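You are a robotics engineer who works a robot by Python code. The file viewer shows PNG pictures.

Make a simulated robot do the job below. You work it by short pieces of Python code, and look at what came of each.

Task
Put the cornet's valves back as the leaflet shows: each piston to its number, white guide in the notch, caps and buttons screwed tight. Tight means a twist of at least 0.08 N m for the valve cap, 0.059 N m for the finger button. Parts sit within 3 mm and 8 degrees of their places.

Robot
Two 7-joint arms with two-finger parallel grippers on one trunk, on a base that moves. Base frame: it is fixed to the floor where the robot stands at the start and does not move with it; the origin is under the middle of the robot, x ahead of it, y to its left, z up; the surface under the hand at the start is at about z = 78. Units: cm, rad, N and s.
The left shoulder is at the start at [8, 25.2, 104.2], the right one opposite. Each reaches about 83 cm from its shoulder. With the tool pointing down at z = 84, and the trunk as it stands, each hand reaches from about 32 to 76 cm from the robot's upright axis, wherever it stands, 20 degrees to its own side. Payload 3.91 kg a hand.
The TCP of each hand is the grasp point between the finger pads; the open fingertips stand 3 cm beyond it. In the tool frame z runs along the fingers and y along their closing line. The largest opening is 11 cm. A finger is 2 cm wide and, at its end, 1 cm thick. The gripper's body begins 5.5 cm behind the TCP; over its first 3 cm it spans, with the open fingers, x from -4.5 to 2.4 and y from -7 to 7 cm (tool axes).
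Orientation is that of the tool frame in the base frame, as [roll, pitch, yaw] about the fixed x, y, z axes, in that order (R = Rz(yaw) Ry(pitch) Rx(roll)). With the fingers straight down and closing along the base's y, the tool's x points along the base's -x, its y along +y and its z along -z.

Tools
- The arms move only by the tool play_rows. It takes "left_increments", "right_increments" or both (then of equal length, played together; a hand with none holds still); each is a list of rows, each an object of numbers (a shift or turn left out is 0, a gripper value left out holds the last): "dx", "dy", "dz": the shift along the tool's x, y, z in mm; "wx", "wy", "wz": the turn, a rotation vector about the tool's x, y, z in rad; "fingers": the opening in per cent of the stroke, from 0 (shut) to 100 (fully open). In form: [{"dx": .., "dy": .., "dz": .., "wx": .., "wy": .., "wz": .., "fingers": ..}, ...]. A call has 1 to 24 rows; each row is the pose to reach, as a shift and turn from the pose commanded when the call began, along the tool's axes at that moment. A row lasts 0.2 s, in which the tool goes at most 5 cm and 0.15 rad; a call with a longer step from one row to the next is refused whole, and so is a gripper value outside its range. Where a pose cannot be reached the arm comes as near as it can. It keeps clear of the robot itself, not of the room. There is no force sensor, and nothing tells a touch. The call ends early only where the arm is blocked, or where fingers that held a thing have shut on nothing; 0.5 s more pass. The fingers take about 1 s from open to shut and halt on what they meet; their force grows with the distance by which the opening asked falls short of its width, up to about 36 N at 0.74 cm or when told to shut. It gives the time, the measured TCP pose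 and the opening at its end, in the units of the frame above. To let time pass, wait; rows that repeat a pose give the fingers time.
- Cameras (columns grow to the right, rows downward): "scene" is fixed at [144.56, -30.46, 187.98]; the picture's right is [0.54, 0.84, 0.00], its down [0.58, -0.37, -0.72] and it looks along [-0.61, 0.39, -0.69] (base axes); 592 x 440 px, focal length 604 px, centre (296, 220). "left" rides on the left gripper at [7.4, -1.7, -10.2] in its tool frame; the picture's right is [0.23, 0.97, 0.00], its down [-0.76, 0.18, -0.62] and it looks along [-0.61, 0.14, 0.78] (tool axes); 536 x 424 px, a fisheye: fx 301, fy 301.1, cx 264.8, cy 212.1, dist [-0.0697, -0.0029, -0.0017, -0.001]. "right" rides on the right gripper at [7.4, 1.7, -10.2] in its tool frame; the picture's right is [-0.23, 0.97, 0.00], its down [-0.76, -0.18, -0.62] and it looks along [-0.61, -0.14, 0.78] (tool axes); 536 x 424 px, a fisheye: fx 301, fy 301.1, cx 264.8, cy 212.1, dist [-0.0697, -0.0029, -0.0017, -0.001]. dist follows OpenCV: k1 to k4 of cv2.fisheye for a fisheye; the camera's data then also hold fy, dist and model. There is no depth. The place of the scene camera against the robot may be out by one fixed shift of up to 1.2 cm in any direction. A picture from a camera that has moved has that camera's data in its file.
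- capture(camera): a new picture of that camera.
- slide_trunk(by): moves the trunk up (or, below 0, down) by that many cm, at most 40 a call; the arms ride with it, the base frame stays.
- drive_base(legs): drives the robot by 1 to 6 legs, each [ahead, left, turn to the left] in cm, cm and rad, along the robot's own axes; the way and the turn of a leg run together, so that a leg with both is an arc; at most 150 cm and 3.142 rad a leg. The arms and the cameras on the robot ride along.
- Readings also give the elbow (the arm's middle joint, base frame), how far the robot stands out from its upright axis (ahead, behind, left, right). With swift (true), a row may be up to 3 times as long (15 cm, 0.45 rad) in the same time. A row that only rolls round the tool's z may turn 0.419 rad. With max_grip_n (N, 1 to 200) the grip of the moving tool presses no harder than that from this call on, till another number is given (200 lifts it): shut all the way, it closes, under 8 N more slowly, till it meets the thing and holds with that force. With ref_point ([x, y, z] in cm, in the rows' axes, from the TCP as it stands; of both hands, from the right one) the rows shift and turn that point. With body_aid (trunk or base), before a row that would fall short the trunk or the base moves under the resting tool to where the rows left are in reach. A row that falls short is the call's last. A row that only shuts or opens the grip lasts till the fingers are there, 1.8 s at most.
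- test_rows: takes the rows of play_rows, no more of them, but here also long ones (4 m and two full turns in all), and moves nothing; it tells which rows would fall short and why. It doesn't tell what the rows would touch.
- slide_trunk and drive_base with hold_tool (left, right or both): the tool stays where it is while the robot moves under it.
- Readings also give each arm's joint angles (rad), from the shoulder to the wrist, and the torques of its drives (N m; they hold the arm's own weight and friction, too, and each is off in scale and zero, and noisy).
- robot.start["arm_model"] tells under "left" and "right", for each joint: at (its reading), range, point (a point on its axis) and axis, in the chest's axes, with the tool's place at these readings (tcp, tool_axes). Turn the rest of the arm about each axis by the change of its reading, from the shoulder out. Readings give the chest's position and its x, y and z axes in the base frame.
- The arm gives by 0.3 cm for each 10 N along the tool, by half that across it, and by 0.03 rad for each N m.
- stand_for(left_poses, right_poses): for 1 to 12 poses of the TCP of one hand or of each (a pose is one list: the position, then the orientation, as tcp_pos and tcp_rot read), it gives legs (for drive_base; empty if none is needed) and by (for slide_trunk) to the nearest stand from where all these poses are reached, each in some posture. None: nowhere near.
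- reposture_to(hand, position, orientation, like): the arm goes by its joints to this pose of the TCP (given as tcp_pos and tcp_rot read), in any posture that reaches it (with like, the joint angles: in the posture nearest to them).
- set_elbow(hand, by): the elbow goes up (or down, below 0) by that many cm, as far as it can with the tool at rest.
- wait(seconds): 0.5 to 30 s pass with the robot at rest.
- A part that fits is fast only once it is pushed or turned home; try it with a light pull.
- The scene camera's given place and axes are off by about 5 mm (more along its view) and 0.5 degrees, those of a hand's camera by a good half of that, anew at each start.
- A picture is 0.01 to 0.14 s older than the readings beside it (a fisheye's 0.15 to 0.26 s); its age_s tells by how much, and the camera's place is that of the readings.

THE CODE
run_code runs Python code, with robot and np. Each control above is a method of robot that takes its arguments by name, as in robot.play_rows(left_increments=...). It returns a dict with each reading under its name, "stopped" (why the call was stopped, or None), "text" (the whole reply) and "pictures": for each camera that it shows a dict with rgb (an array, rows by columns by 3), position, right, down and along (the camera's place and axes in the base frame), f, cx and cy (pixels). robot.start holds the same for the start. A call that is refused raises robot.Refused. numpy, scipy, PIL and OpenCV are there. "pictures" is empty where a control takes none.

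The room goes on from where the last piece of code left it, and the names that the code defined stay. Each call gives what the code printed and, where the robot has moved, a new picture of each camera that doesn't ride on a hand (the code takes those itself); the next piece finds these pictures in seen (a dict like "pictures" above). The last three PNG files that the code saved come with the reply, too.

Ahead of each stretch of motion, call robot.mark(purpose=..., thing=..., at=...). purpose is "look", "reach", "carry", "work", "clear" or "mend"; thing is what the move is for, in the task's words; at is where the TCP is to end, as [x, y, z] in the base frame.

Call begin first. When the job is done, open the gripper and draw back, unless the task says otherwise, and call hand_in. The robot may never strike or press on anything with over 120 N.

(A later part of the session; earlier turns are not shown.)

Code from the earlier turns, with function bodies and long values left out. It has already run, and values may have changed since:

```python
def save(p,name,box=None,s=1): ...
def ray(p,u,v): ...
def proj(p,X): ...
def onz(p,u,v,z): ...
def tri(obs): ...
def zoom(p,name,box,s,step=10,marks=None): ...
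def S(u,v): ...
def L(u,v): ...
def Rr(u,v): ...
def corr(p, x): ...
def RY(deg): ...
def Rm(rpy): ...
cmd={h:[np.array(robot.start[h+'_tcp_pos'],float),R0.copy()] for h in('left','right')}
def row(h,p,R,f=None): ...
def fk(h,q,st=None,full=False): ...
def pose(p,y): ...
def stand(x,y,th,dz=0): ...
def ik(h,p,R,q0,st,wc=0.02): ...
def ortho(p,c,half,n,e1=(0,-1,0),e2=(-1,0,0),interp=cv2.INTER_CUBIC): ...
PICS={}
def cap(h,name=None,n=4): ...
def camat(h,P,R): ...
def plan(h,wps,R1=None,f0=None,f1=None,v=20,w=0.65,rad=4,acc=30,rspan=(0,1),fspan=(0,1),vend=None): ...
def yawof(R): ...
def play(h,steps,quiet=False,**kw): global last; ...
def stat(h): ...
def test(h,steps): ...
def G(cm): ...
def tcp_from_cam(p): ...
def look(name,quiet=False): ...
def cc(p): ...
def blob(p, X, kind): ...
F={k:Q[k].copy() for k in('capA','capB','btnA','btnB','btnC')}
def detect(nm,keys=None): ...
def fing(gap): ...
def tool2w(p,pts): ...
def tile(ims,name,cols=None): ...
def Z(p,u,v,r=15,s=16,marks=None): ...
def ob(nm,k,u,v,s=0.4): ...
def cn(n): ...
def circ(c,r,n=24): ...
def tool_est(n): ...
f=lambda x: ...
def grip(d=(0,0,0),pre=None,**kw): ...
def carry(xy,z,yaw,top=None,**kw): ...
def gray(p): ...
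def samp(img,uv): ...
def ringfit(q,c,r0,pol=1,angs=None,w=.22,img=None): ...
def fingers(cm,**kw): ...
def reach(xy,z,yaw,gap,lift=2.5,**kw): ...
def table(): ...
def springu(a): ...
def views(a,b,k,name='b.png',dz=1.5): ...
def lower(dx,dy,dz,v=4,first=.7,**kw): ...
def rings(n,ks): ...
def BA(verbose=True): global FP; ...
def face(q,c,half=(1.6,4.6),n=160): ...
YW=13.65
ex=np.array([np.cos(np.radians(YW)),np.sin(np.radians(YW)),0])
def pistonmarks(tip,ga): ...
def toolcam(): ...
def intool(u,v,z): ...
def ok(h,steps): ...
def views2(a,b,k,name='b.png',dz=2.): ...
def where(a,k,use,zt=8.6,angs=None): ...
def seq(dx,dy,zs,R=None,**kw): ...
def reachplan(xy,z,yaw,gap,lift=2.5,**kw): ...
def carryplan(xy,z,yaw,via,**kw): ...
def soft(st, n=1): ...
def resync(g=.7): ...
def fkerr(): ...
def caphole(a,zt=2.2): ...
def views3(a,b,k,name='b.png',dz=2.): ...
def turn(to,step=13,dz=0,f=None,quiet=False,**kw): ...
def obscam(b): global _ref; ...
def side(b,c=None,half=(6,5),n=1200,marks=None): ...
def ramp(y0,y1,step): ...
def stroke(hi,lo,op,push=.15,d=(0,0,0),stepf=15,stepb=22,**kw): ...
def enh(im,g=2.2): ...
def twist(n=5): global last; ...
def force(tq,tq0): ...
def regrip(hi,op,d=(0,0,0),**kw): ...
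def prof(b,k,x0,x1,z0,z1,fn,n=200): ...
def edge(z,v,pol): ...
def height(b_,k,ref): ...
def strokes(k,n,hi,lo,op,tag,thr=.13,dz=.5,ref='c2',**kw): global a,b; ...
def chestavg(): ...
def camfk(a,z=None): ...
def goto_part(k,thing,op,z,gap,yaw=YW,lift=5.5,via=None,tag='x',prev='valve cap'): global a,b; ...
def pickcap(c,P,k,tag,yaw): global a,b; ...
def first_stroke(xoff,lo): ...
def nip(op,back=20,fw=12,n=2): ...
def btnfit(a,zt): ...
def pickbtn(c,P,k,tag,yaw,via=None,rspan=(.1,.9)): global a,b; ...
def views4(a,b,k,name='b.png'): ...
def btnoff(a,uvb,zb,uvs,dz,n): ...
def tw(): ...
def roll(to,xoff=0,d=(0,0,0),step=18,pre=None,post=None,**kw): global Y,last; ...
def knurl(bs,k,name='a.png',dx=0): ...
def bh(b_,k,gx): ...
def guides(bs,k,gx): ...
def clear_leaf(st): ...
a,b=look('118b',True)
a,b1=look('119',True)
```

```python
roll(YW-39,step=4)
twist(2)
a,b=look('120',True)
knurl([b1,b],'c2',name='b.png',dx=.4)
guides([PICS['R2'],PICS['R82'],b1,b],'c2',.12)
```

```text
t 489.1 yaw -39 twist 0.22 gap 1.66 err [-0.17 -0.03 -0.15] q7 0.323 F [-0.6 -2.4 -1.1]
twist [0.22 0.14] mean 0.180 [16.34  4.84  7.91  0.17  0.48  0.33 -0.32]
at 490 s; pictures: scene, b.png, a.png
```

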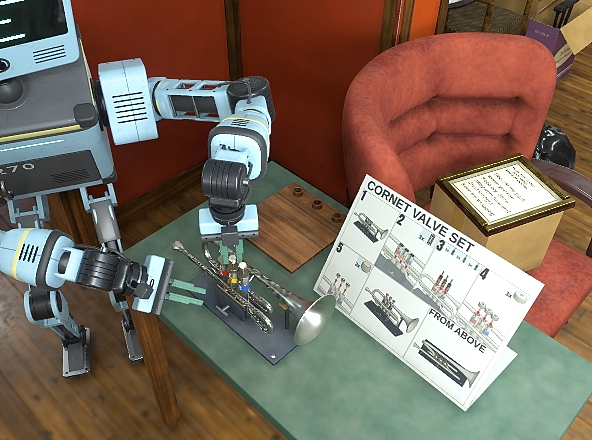

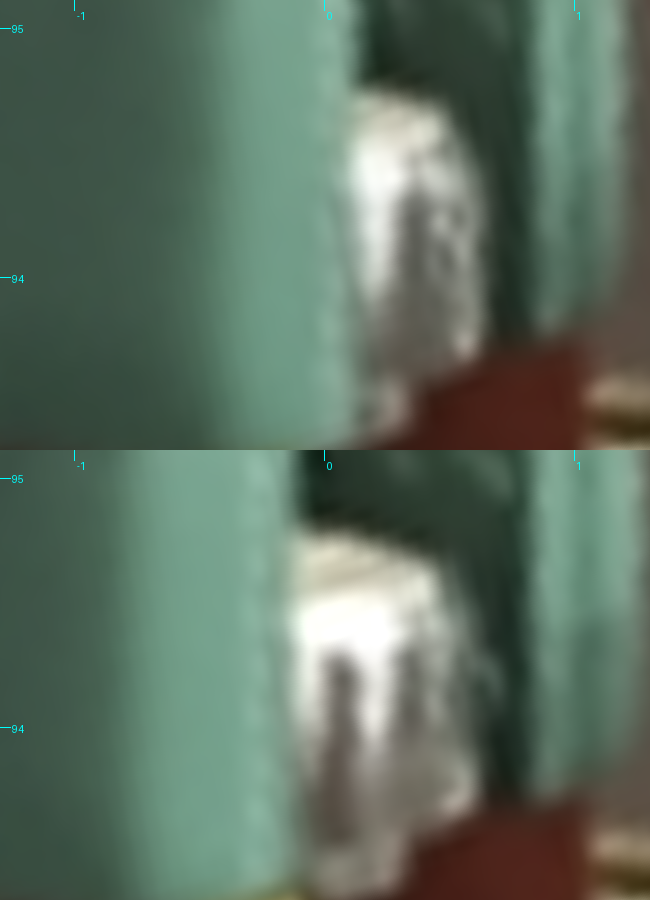

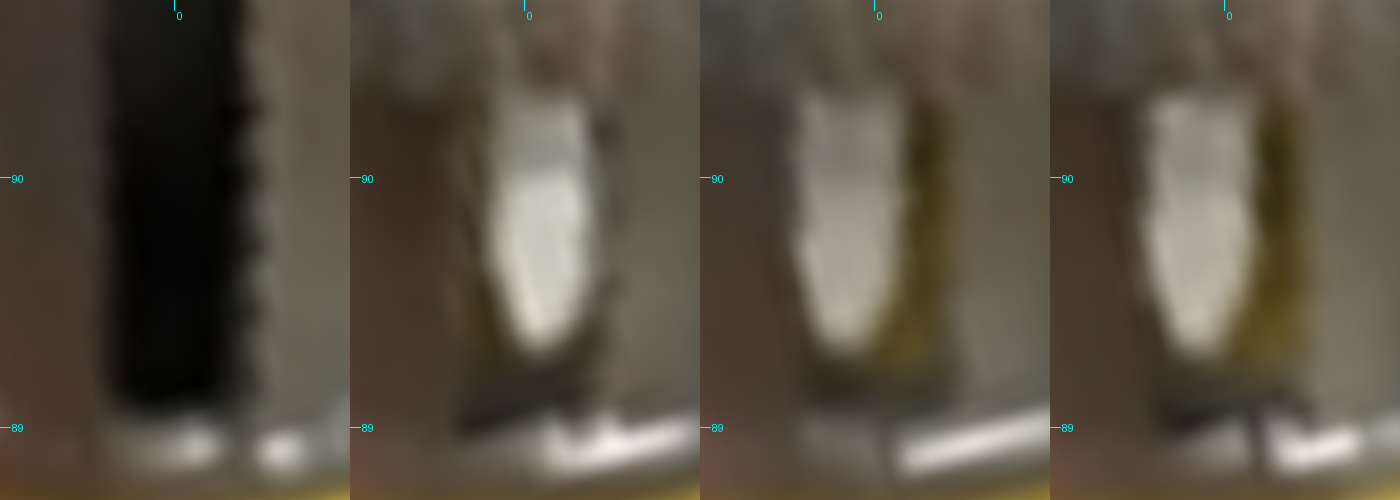

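```python
b1=b
roll(YW-31.2,step=4)
twist(1)
a,b=look('121',True)
guides([PICS['R2'],PICS['R82'],b1,b],'c2',.12)
knurl([b1,b],'c2',name='b.png',dx=.4)
```

```text
t 491.1 yaw -31 twist -0.03 gap 1.66 err [-0.19 -0.06 -0.15] q7 0.445 F [ 1.2 -1.6 -0.2]
twist [0.05] mean 0.055 [16.88  4.28  7.91 -0.77  0.02  0.57 -0.19]
at 492 s; pictures: scene, a.png, b.png
```

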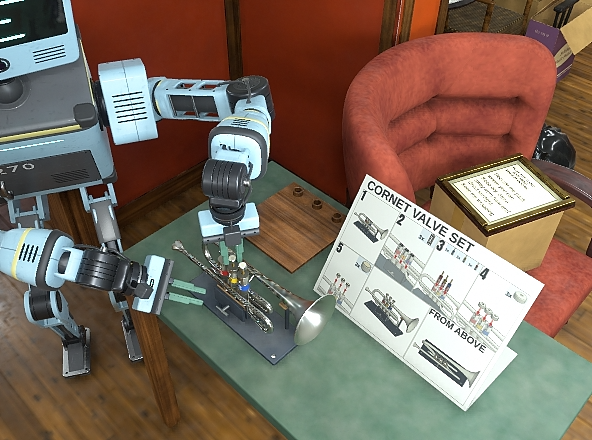

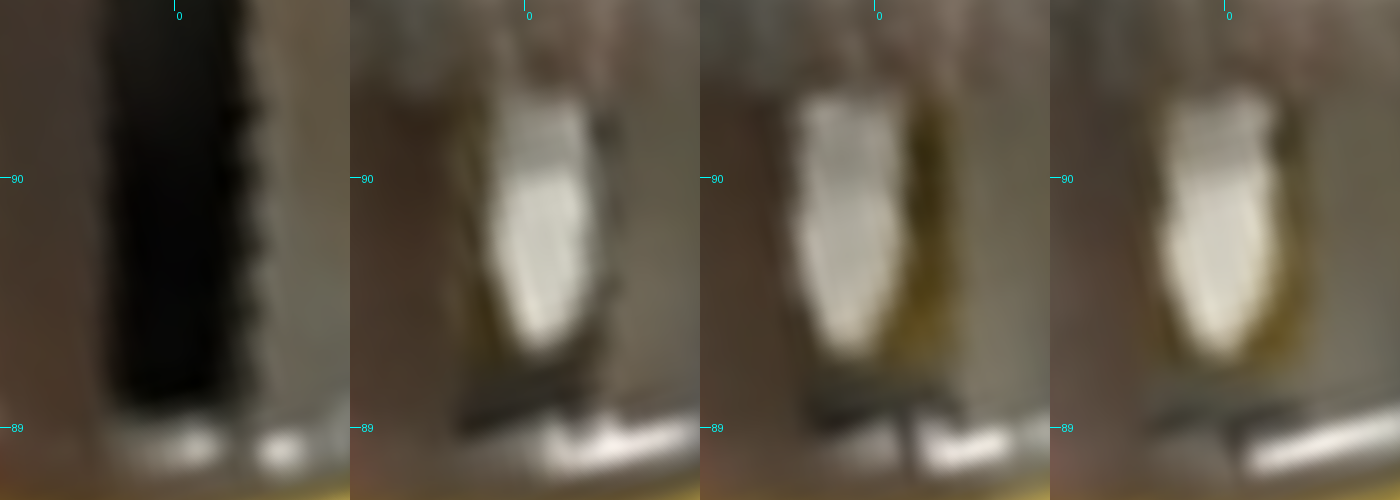

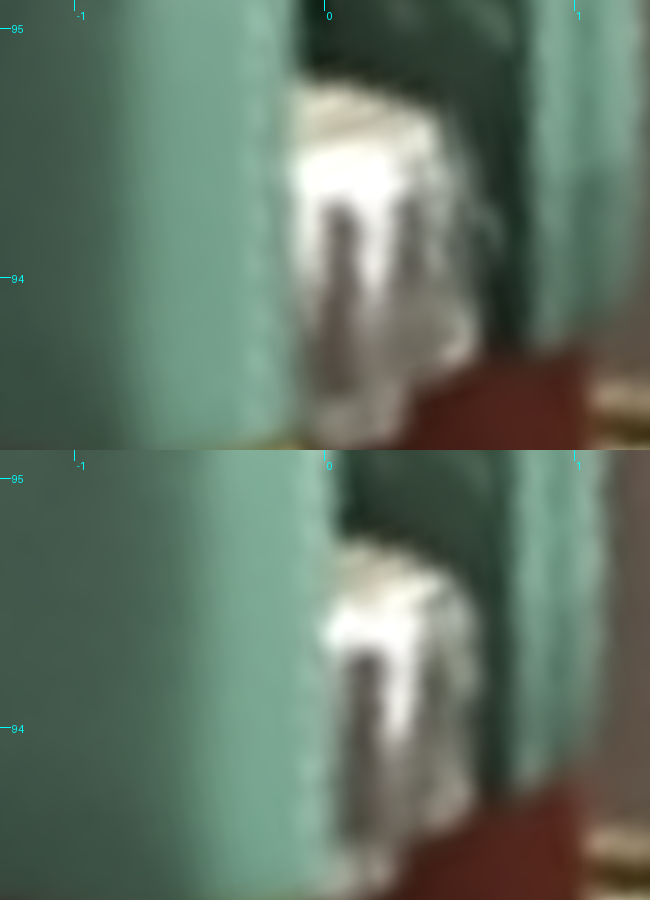

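```python
print(cmd['left'][0],yawof(cmd['left'][1]))
```

```text
[67.479  4.297 96.61 ] -17.549999999999994
at 492 s; pictures: none, as the robot has not moved
```

```python
p,R=cmd['left']
end=[54,9,106]
st=plan('left',[p+[0,0,7],end],None,f0=G(2.3),f1=G(7),fspan=(.3,.9),rad=3.5,v=16,acc=20)
st=[(p,R,G(2.3))]+st
print(len(st),clear_leaf(st),[ (s[0].round(1).tolist(),round(s[2])) for s in st])
if ok('left',st):
    robot.mark(purpose='clear',thing='finger button',at=end)
    play('left',st)
    a,b=look('122',True)
    side(b,F['c2']+[0,0,.3],(5,4.2),1200).save('c.png')
```

```text
12 24.06394590075218 [([67.5, 4.3, 96.6], 21), ([67.5, 4.3, 97.0], 21), ([67.5, 4.3, 98.1], 21), ([67.5, 4.3, 99.9], 21), ([67.0, 4.5, 102.3], 21), ([64.9, 5.2, 104.0], 30), ([62.2, 6.1, 104.5], 40), ([59.5, 7.1, 105.0], 50), ([57.2, 7.9, 105.4], 59), ([55.5, 8.5, 105.7], 64), ([54.4, 8.8, 105.9], 64), ([54.0, 9.0, 106.0], 64)]
t 494.4 cmd [ 54.   9. 106.] -17.5 err [ 0.05 -0.2  -0.03] rot [-0.002 -0.005 -0.   ] gap 6.99 
  q [-0.262, 1.911, 1.319, 1.892, 1.946, -1.908, 0.637] tq [10.86, 8.06, 6.48, -2.05, -0.03, -0.06, -0.24]
at 494 s; pictures: scene, c.png
```

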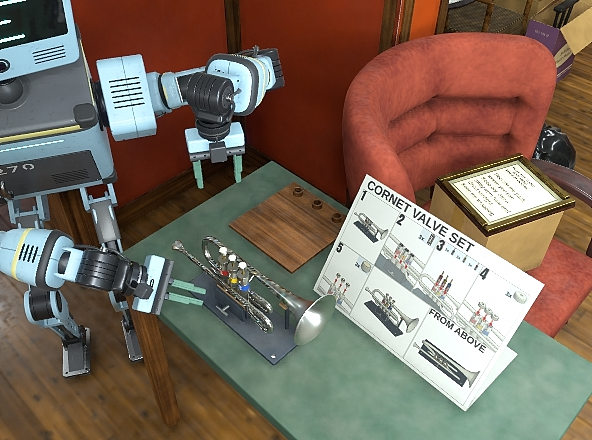

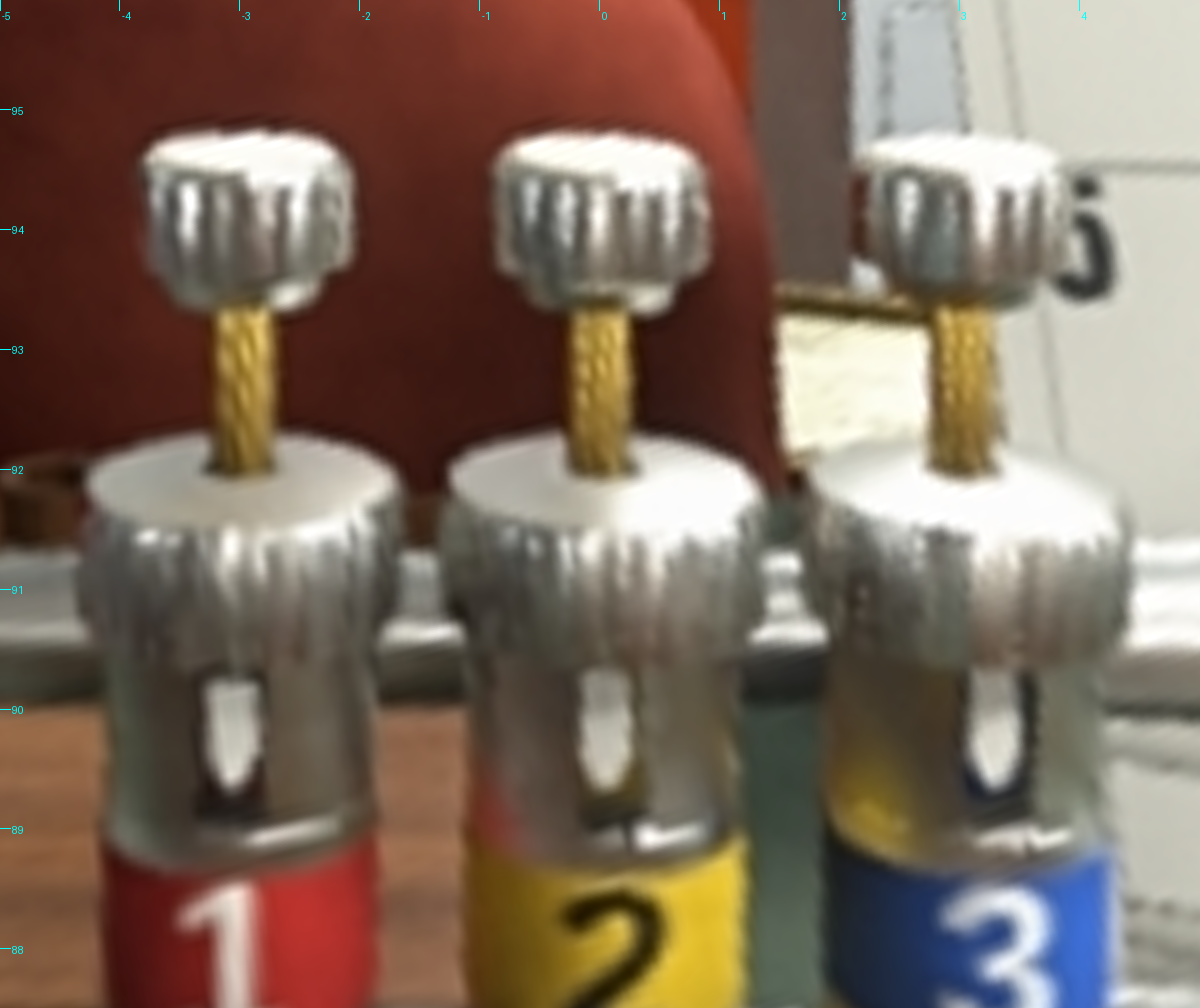

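```python
a,b=look('123',True)
ims=[]
for x in (PICS['R2'],PICS['R120'],b):
    for k,gx in (('c1',-.05),('c2',.12),('c3',.29)):
        ims.append(side(x,F[k]+[0,0,-1.7]+gx*ex,(.7,.8),350))
tile(ims,'a.png',3)
from PIL import Image
s0=robot.start['pictures']['scene']['rgb'];s1=robot.capture(camera='scene')['pictures']['scene']['rgb']
Image.fromarray(np.hstack([s0[130:440,100:592],s1[130:440,100:592]]).astype('uint8')).resize((1968,620),Image.LANCZOS).save('b.png')
```

```text
at 494 s; pictures: a.png, b.png
```

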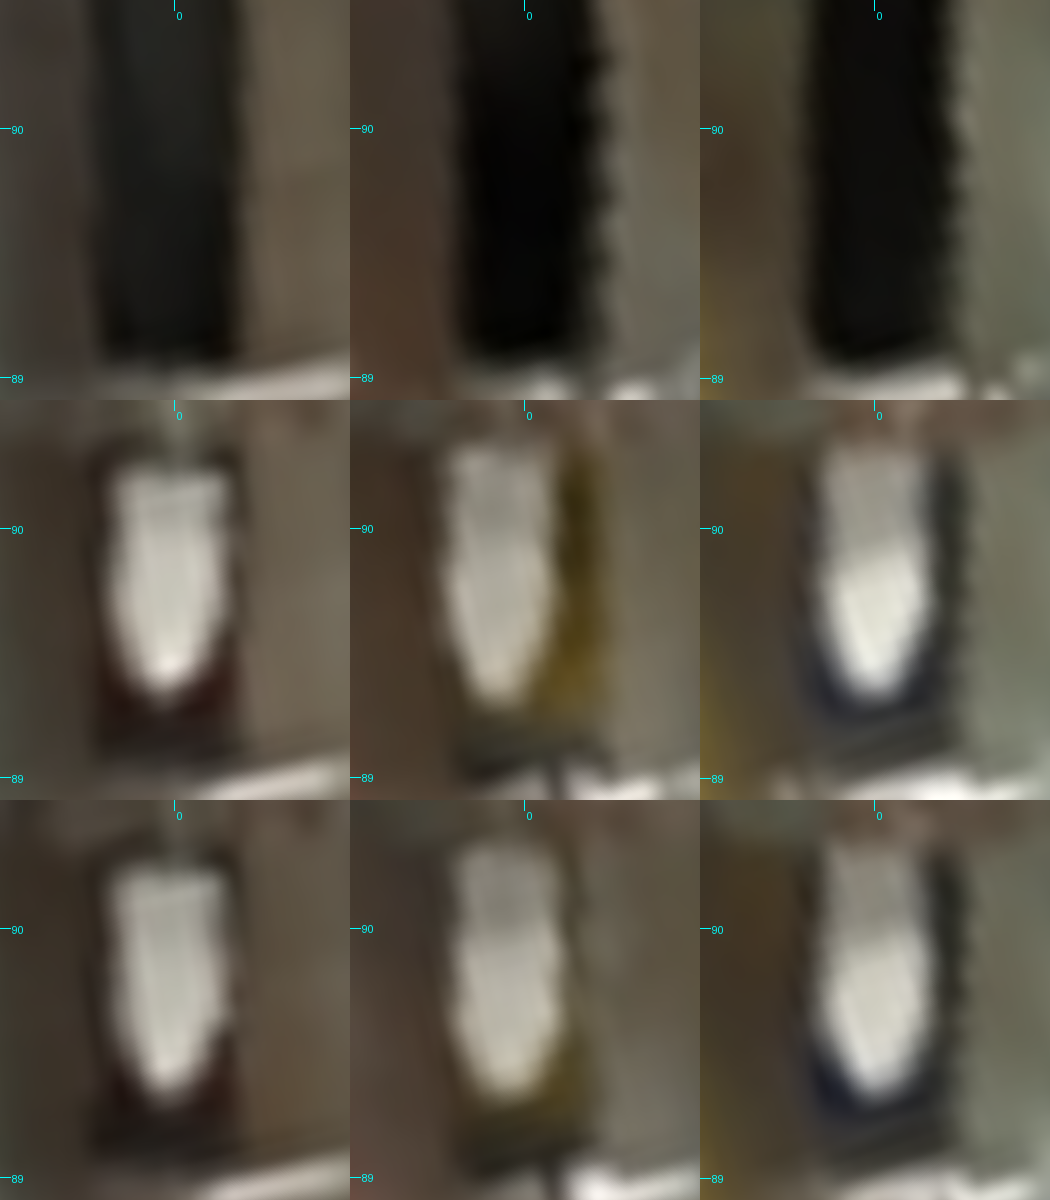

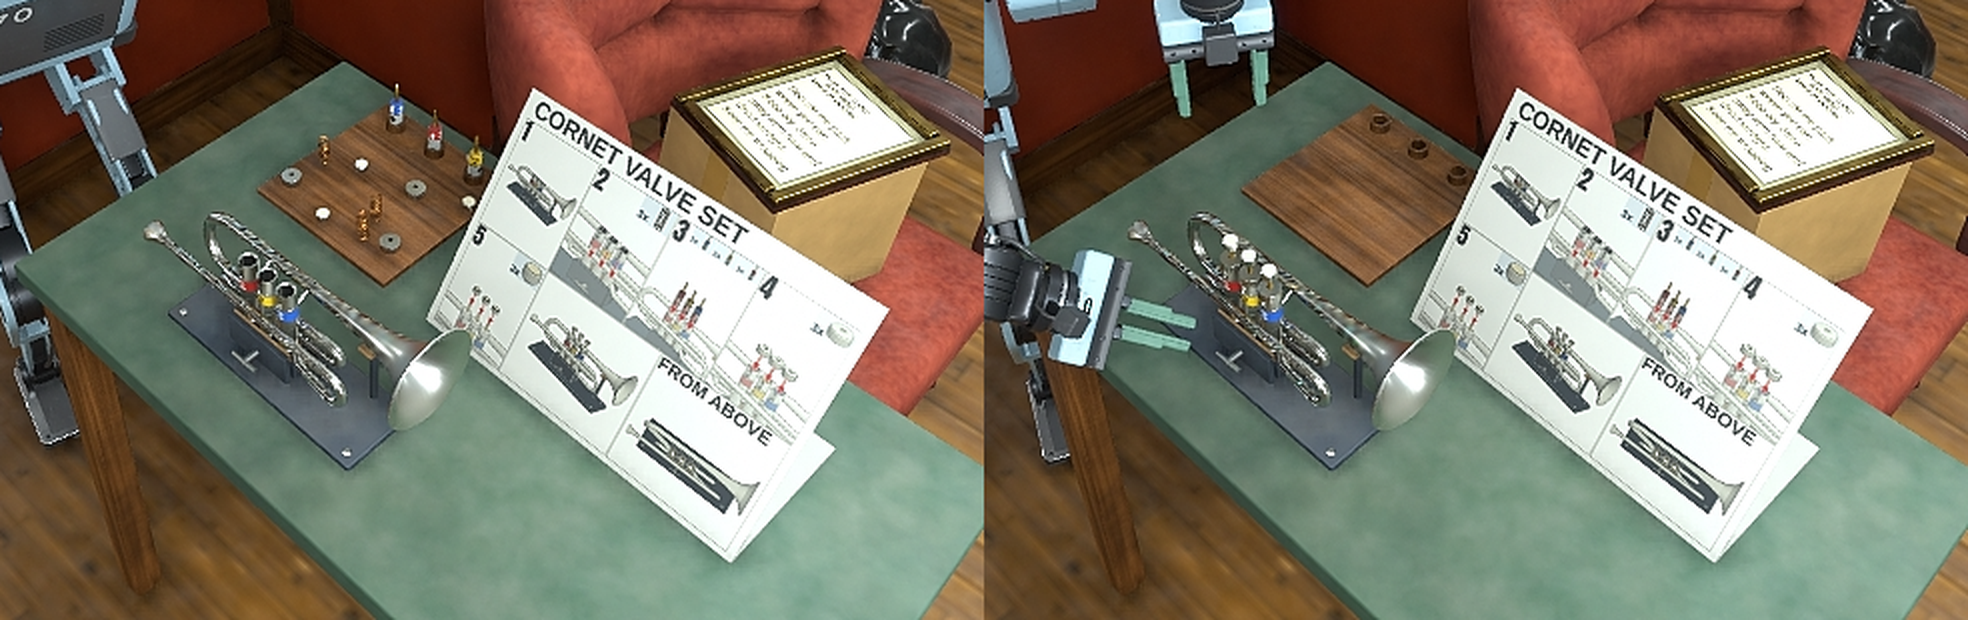

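```python
bs=[PICS['R120'],PICS['R121'],PICS['R122'],PICS['R123']]
tile([side(x,F['c2']+[0,0,2.1],(1.3,1.6),450) for x in bs]+[side(x,F['c2']+[0,0,-1.7],(1.3,1.6),450) for x in bs],'a.png',4)
```

```text
at 494 s; pictures: a.png
```

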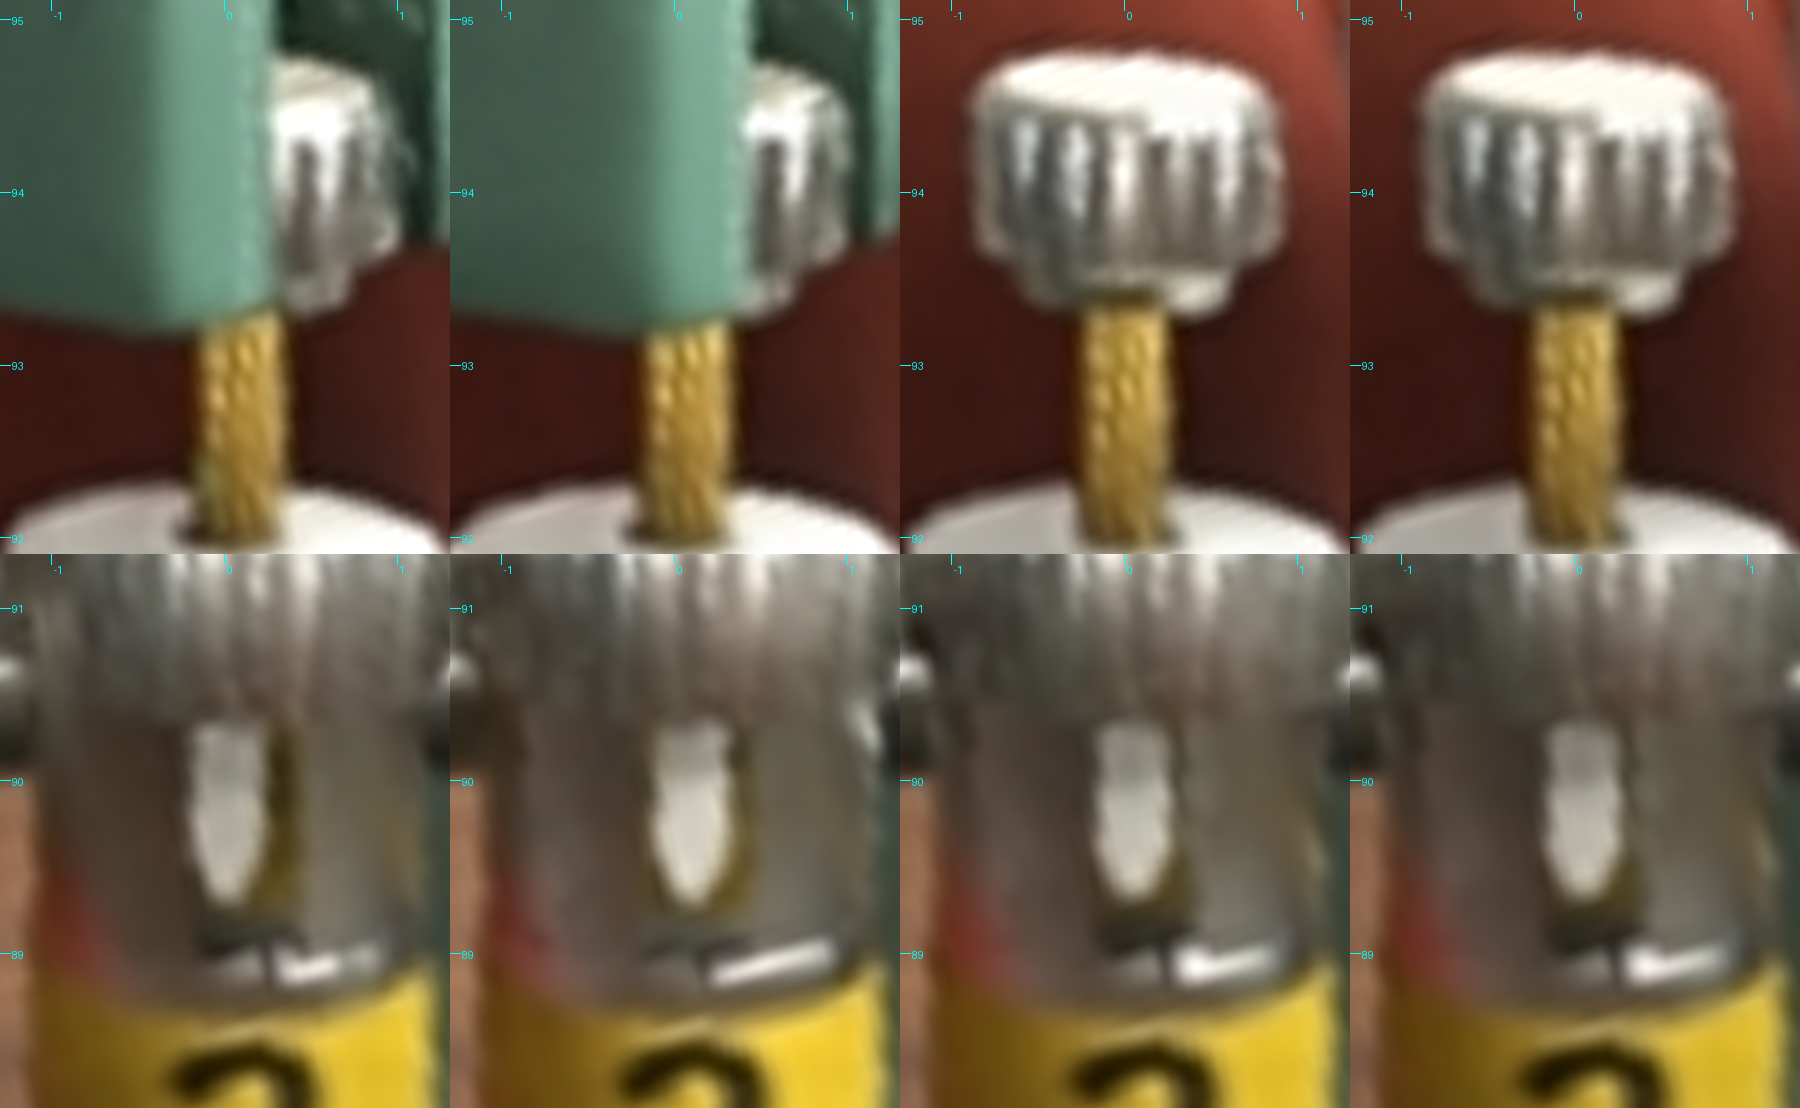

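```python
p,R=cmd['right'];print(p,R[:,2])
end=p+[-8,-12,10]
st=plan('right',[end],None,f0=G(1.3),f1=G(7),fspan=(.3,.9),v=16,acc=20)
if ok('right',st):
    robot.mark(purpose='clear',thing='cornet',at=[float(x) for x in end])
    play('right',st)
    a,b=look('124',True)
    s1=robot.capture(camera='scene')['pictures']['scene']['rgb']
    Image.fromarray(s1[225:375,160:345].astype('uint8')).resize((1110,900),Image.LANCZOS).save('b.png')
    Image.fromarray(b['rgb'].astype('uint8')).resize((1340,1060),Image.LANCZOS).save('a.png')
```

```text
[67.145 -5.926 88.737] [ 0.366  0.785 -0.5  ]
t 496.8 cmd [ 59.15 -17.93  98.74] -174.2 err [-0.03 -0.12  0.29] rot [-0.002  0.004 -0.001] gap 6.98 
  q [2.424, 0.227, -1.824, 1.576, -1.054, 0.354, 0.424] tq [19.59, 2.41, 7.98, 0.02, -0.02, -0.74, -0.03]
at 497 s; pictures: scene, b.png, a.png
```

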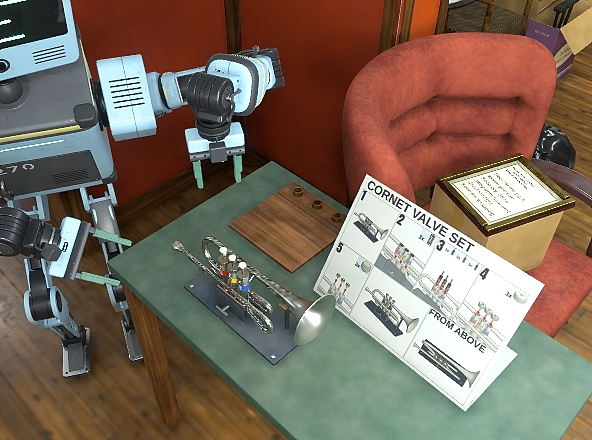

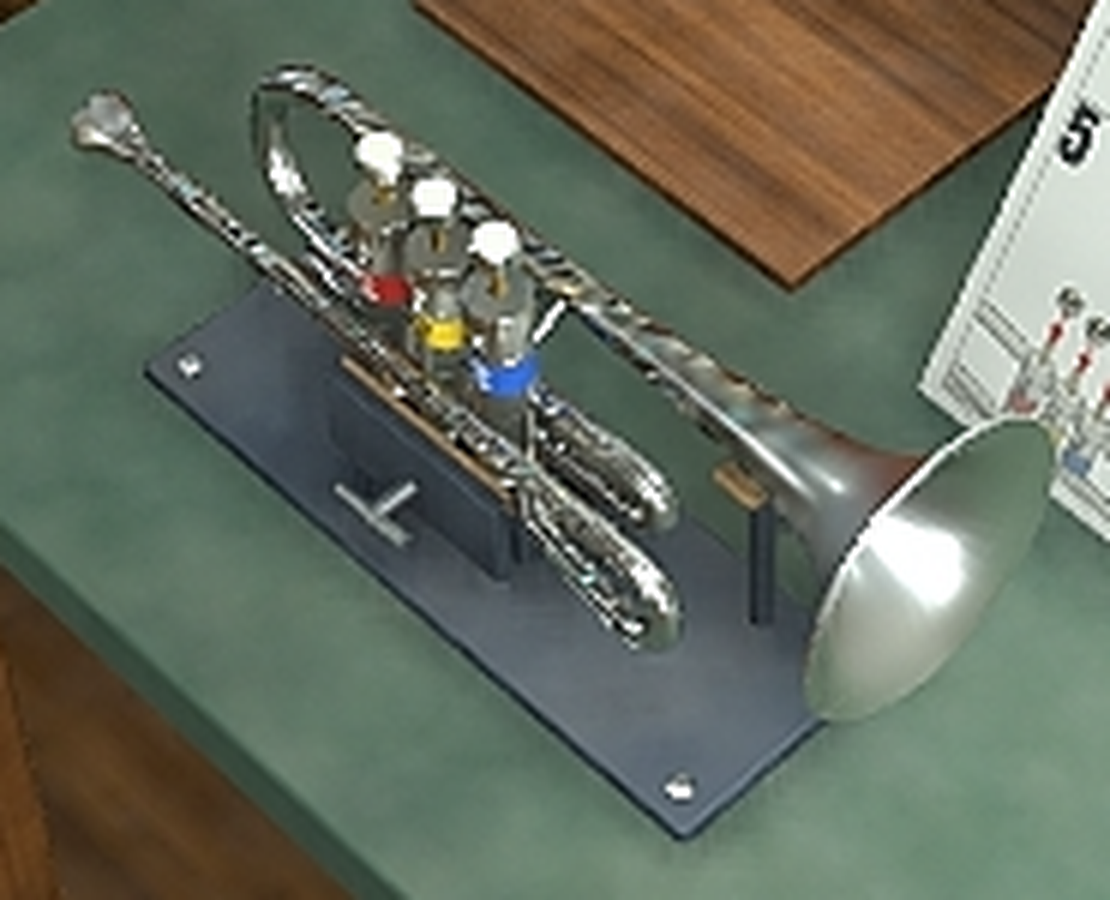

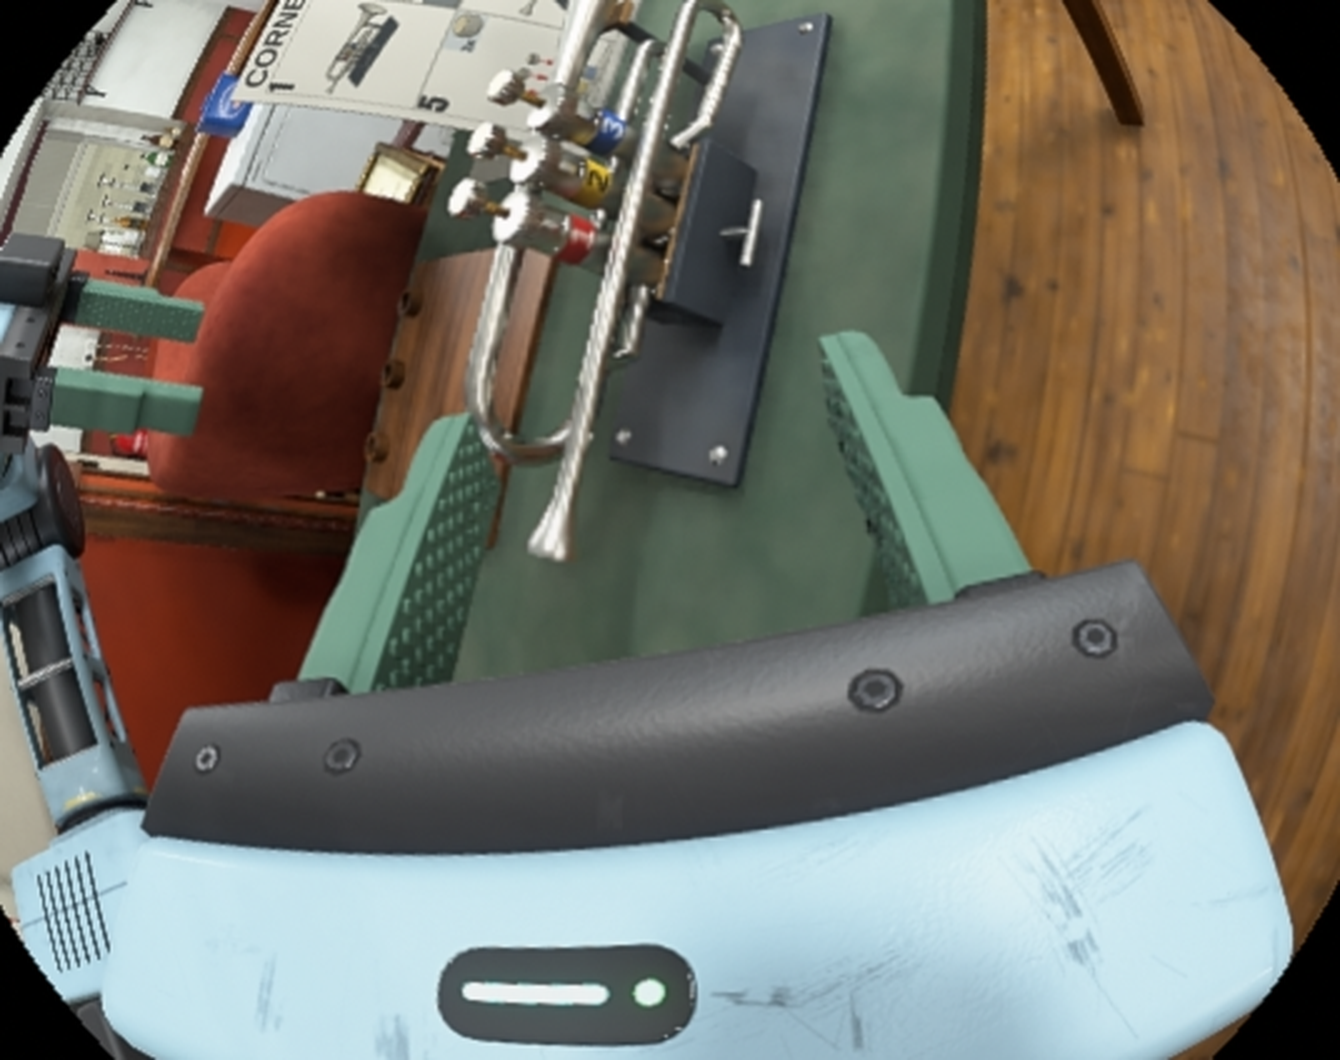

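Request:
hand_in()

```text
Handed in.
```

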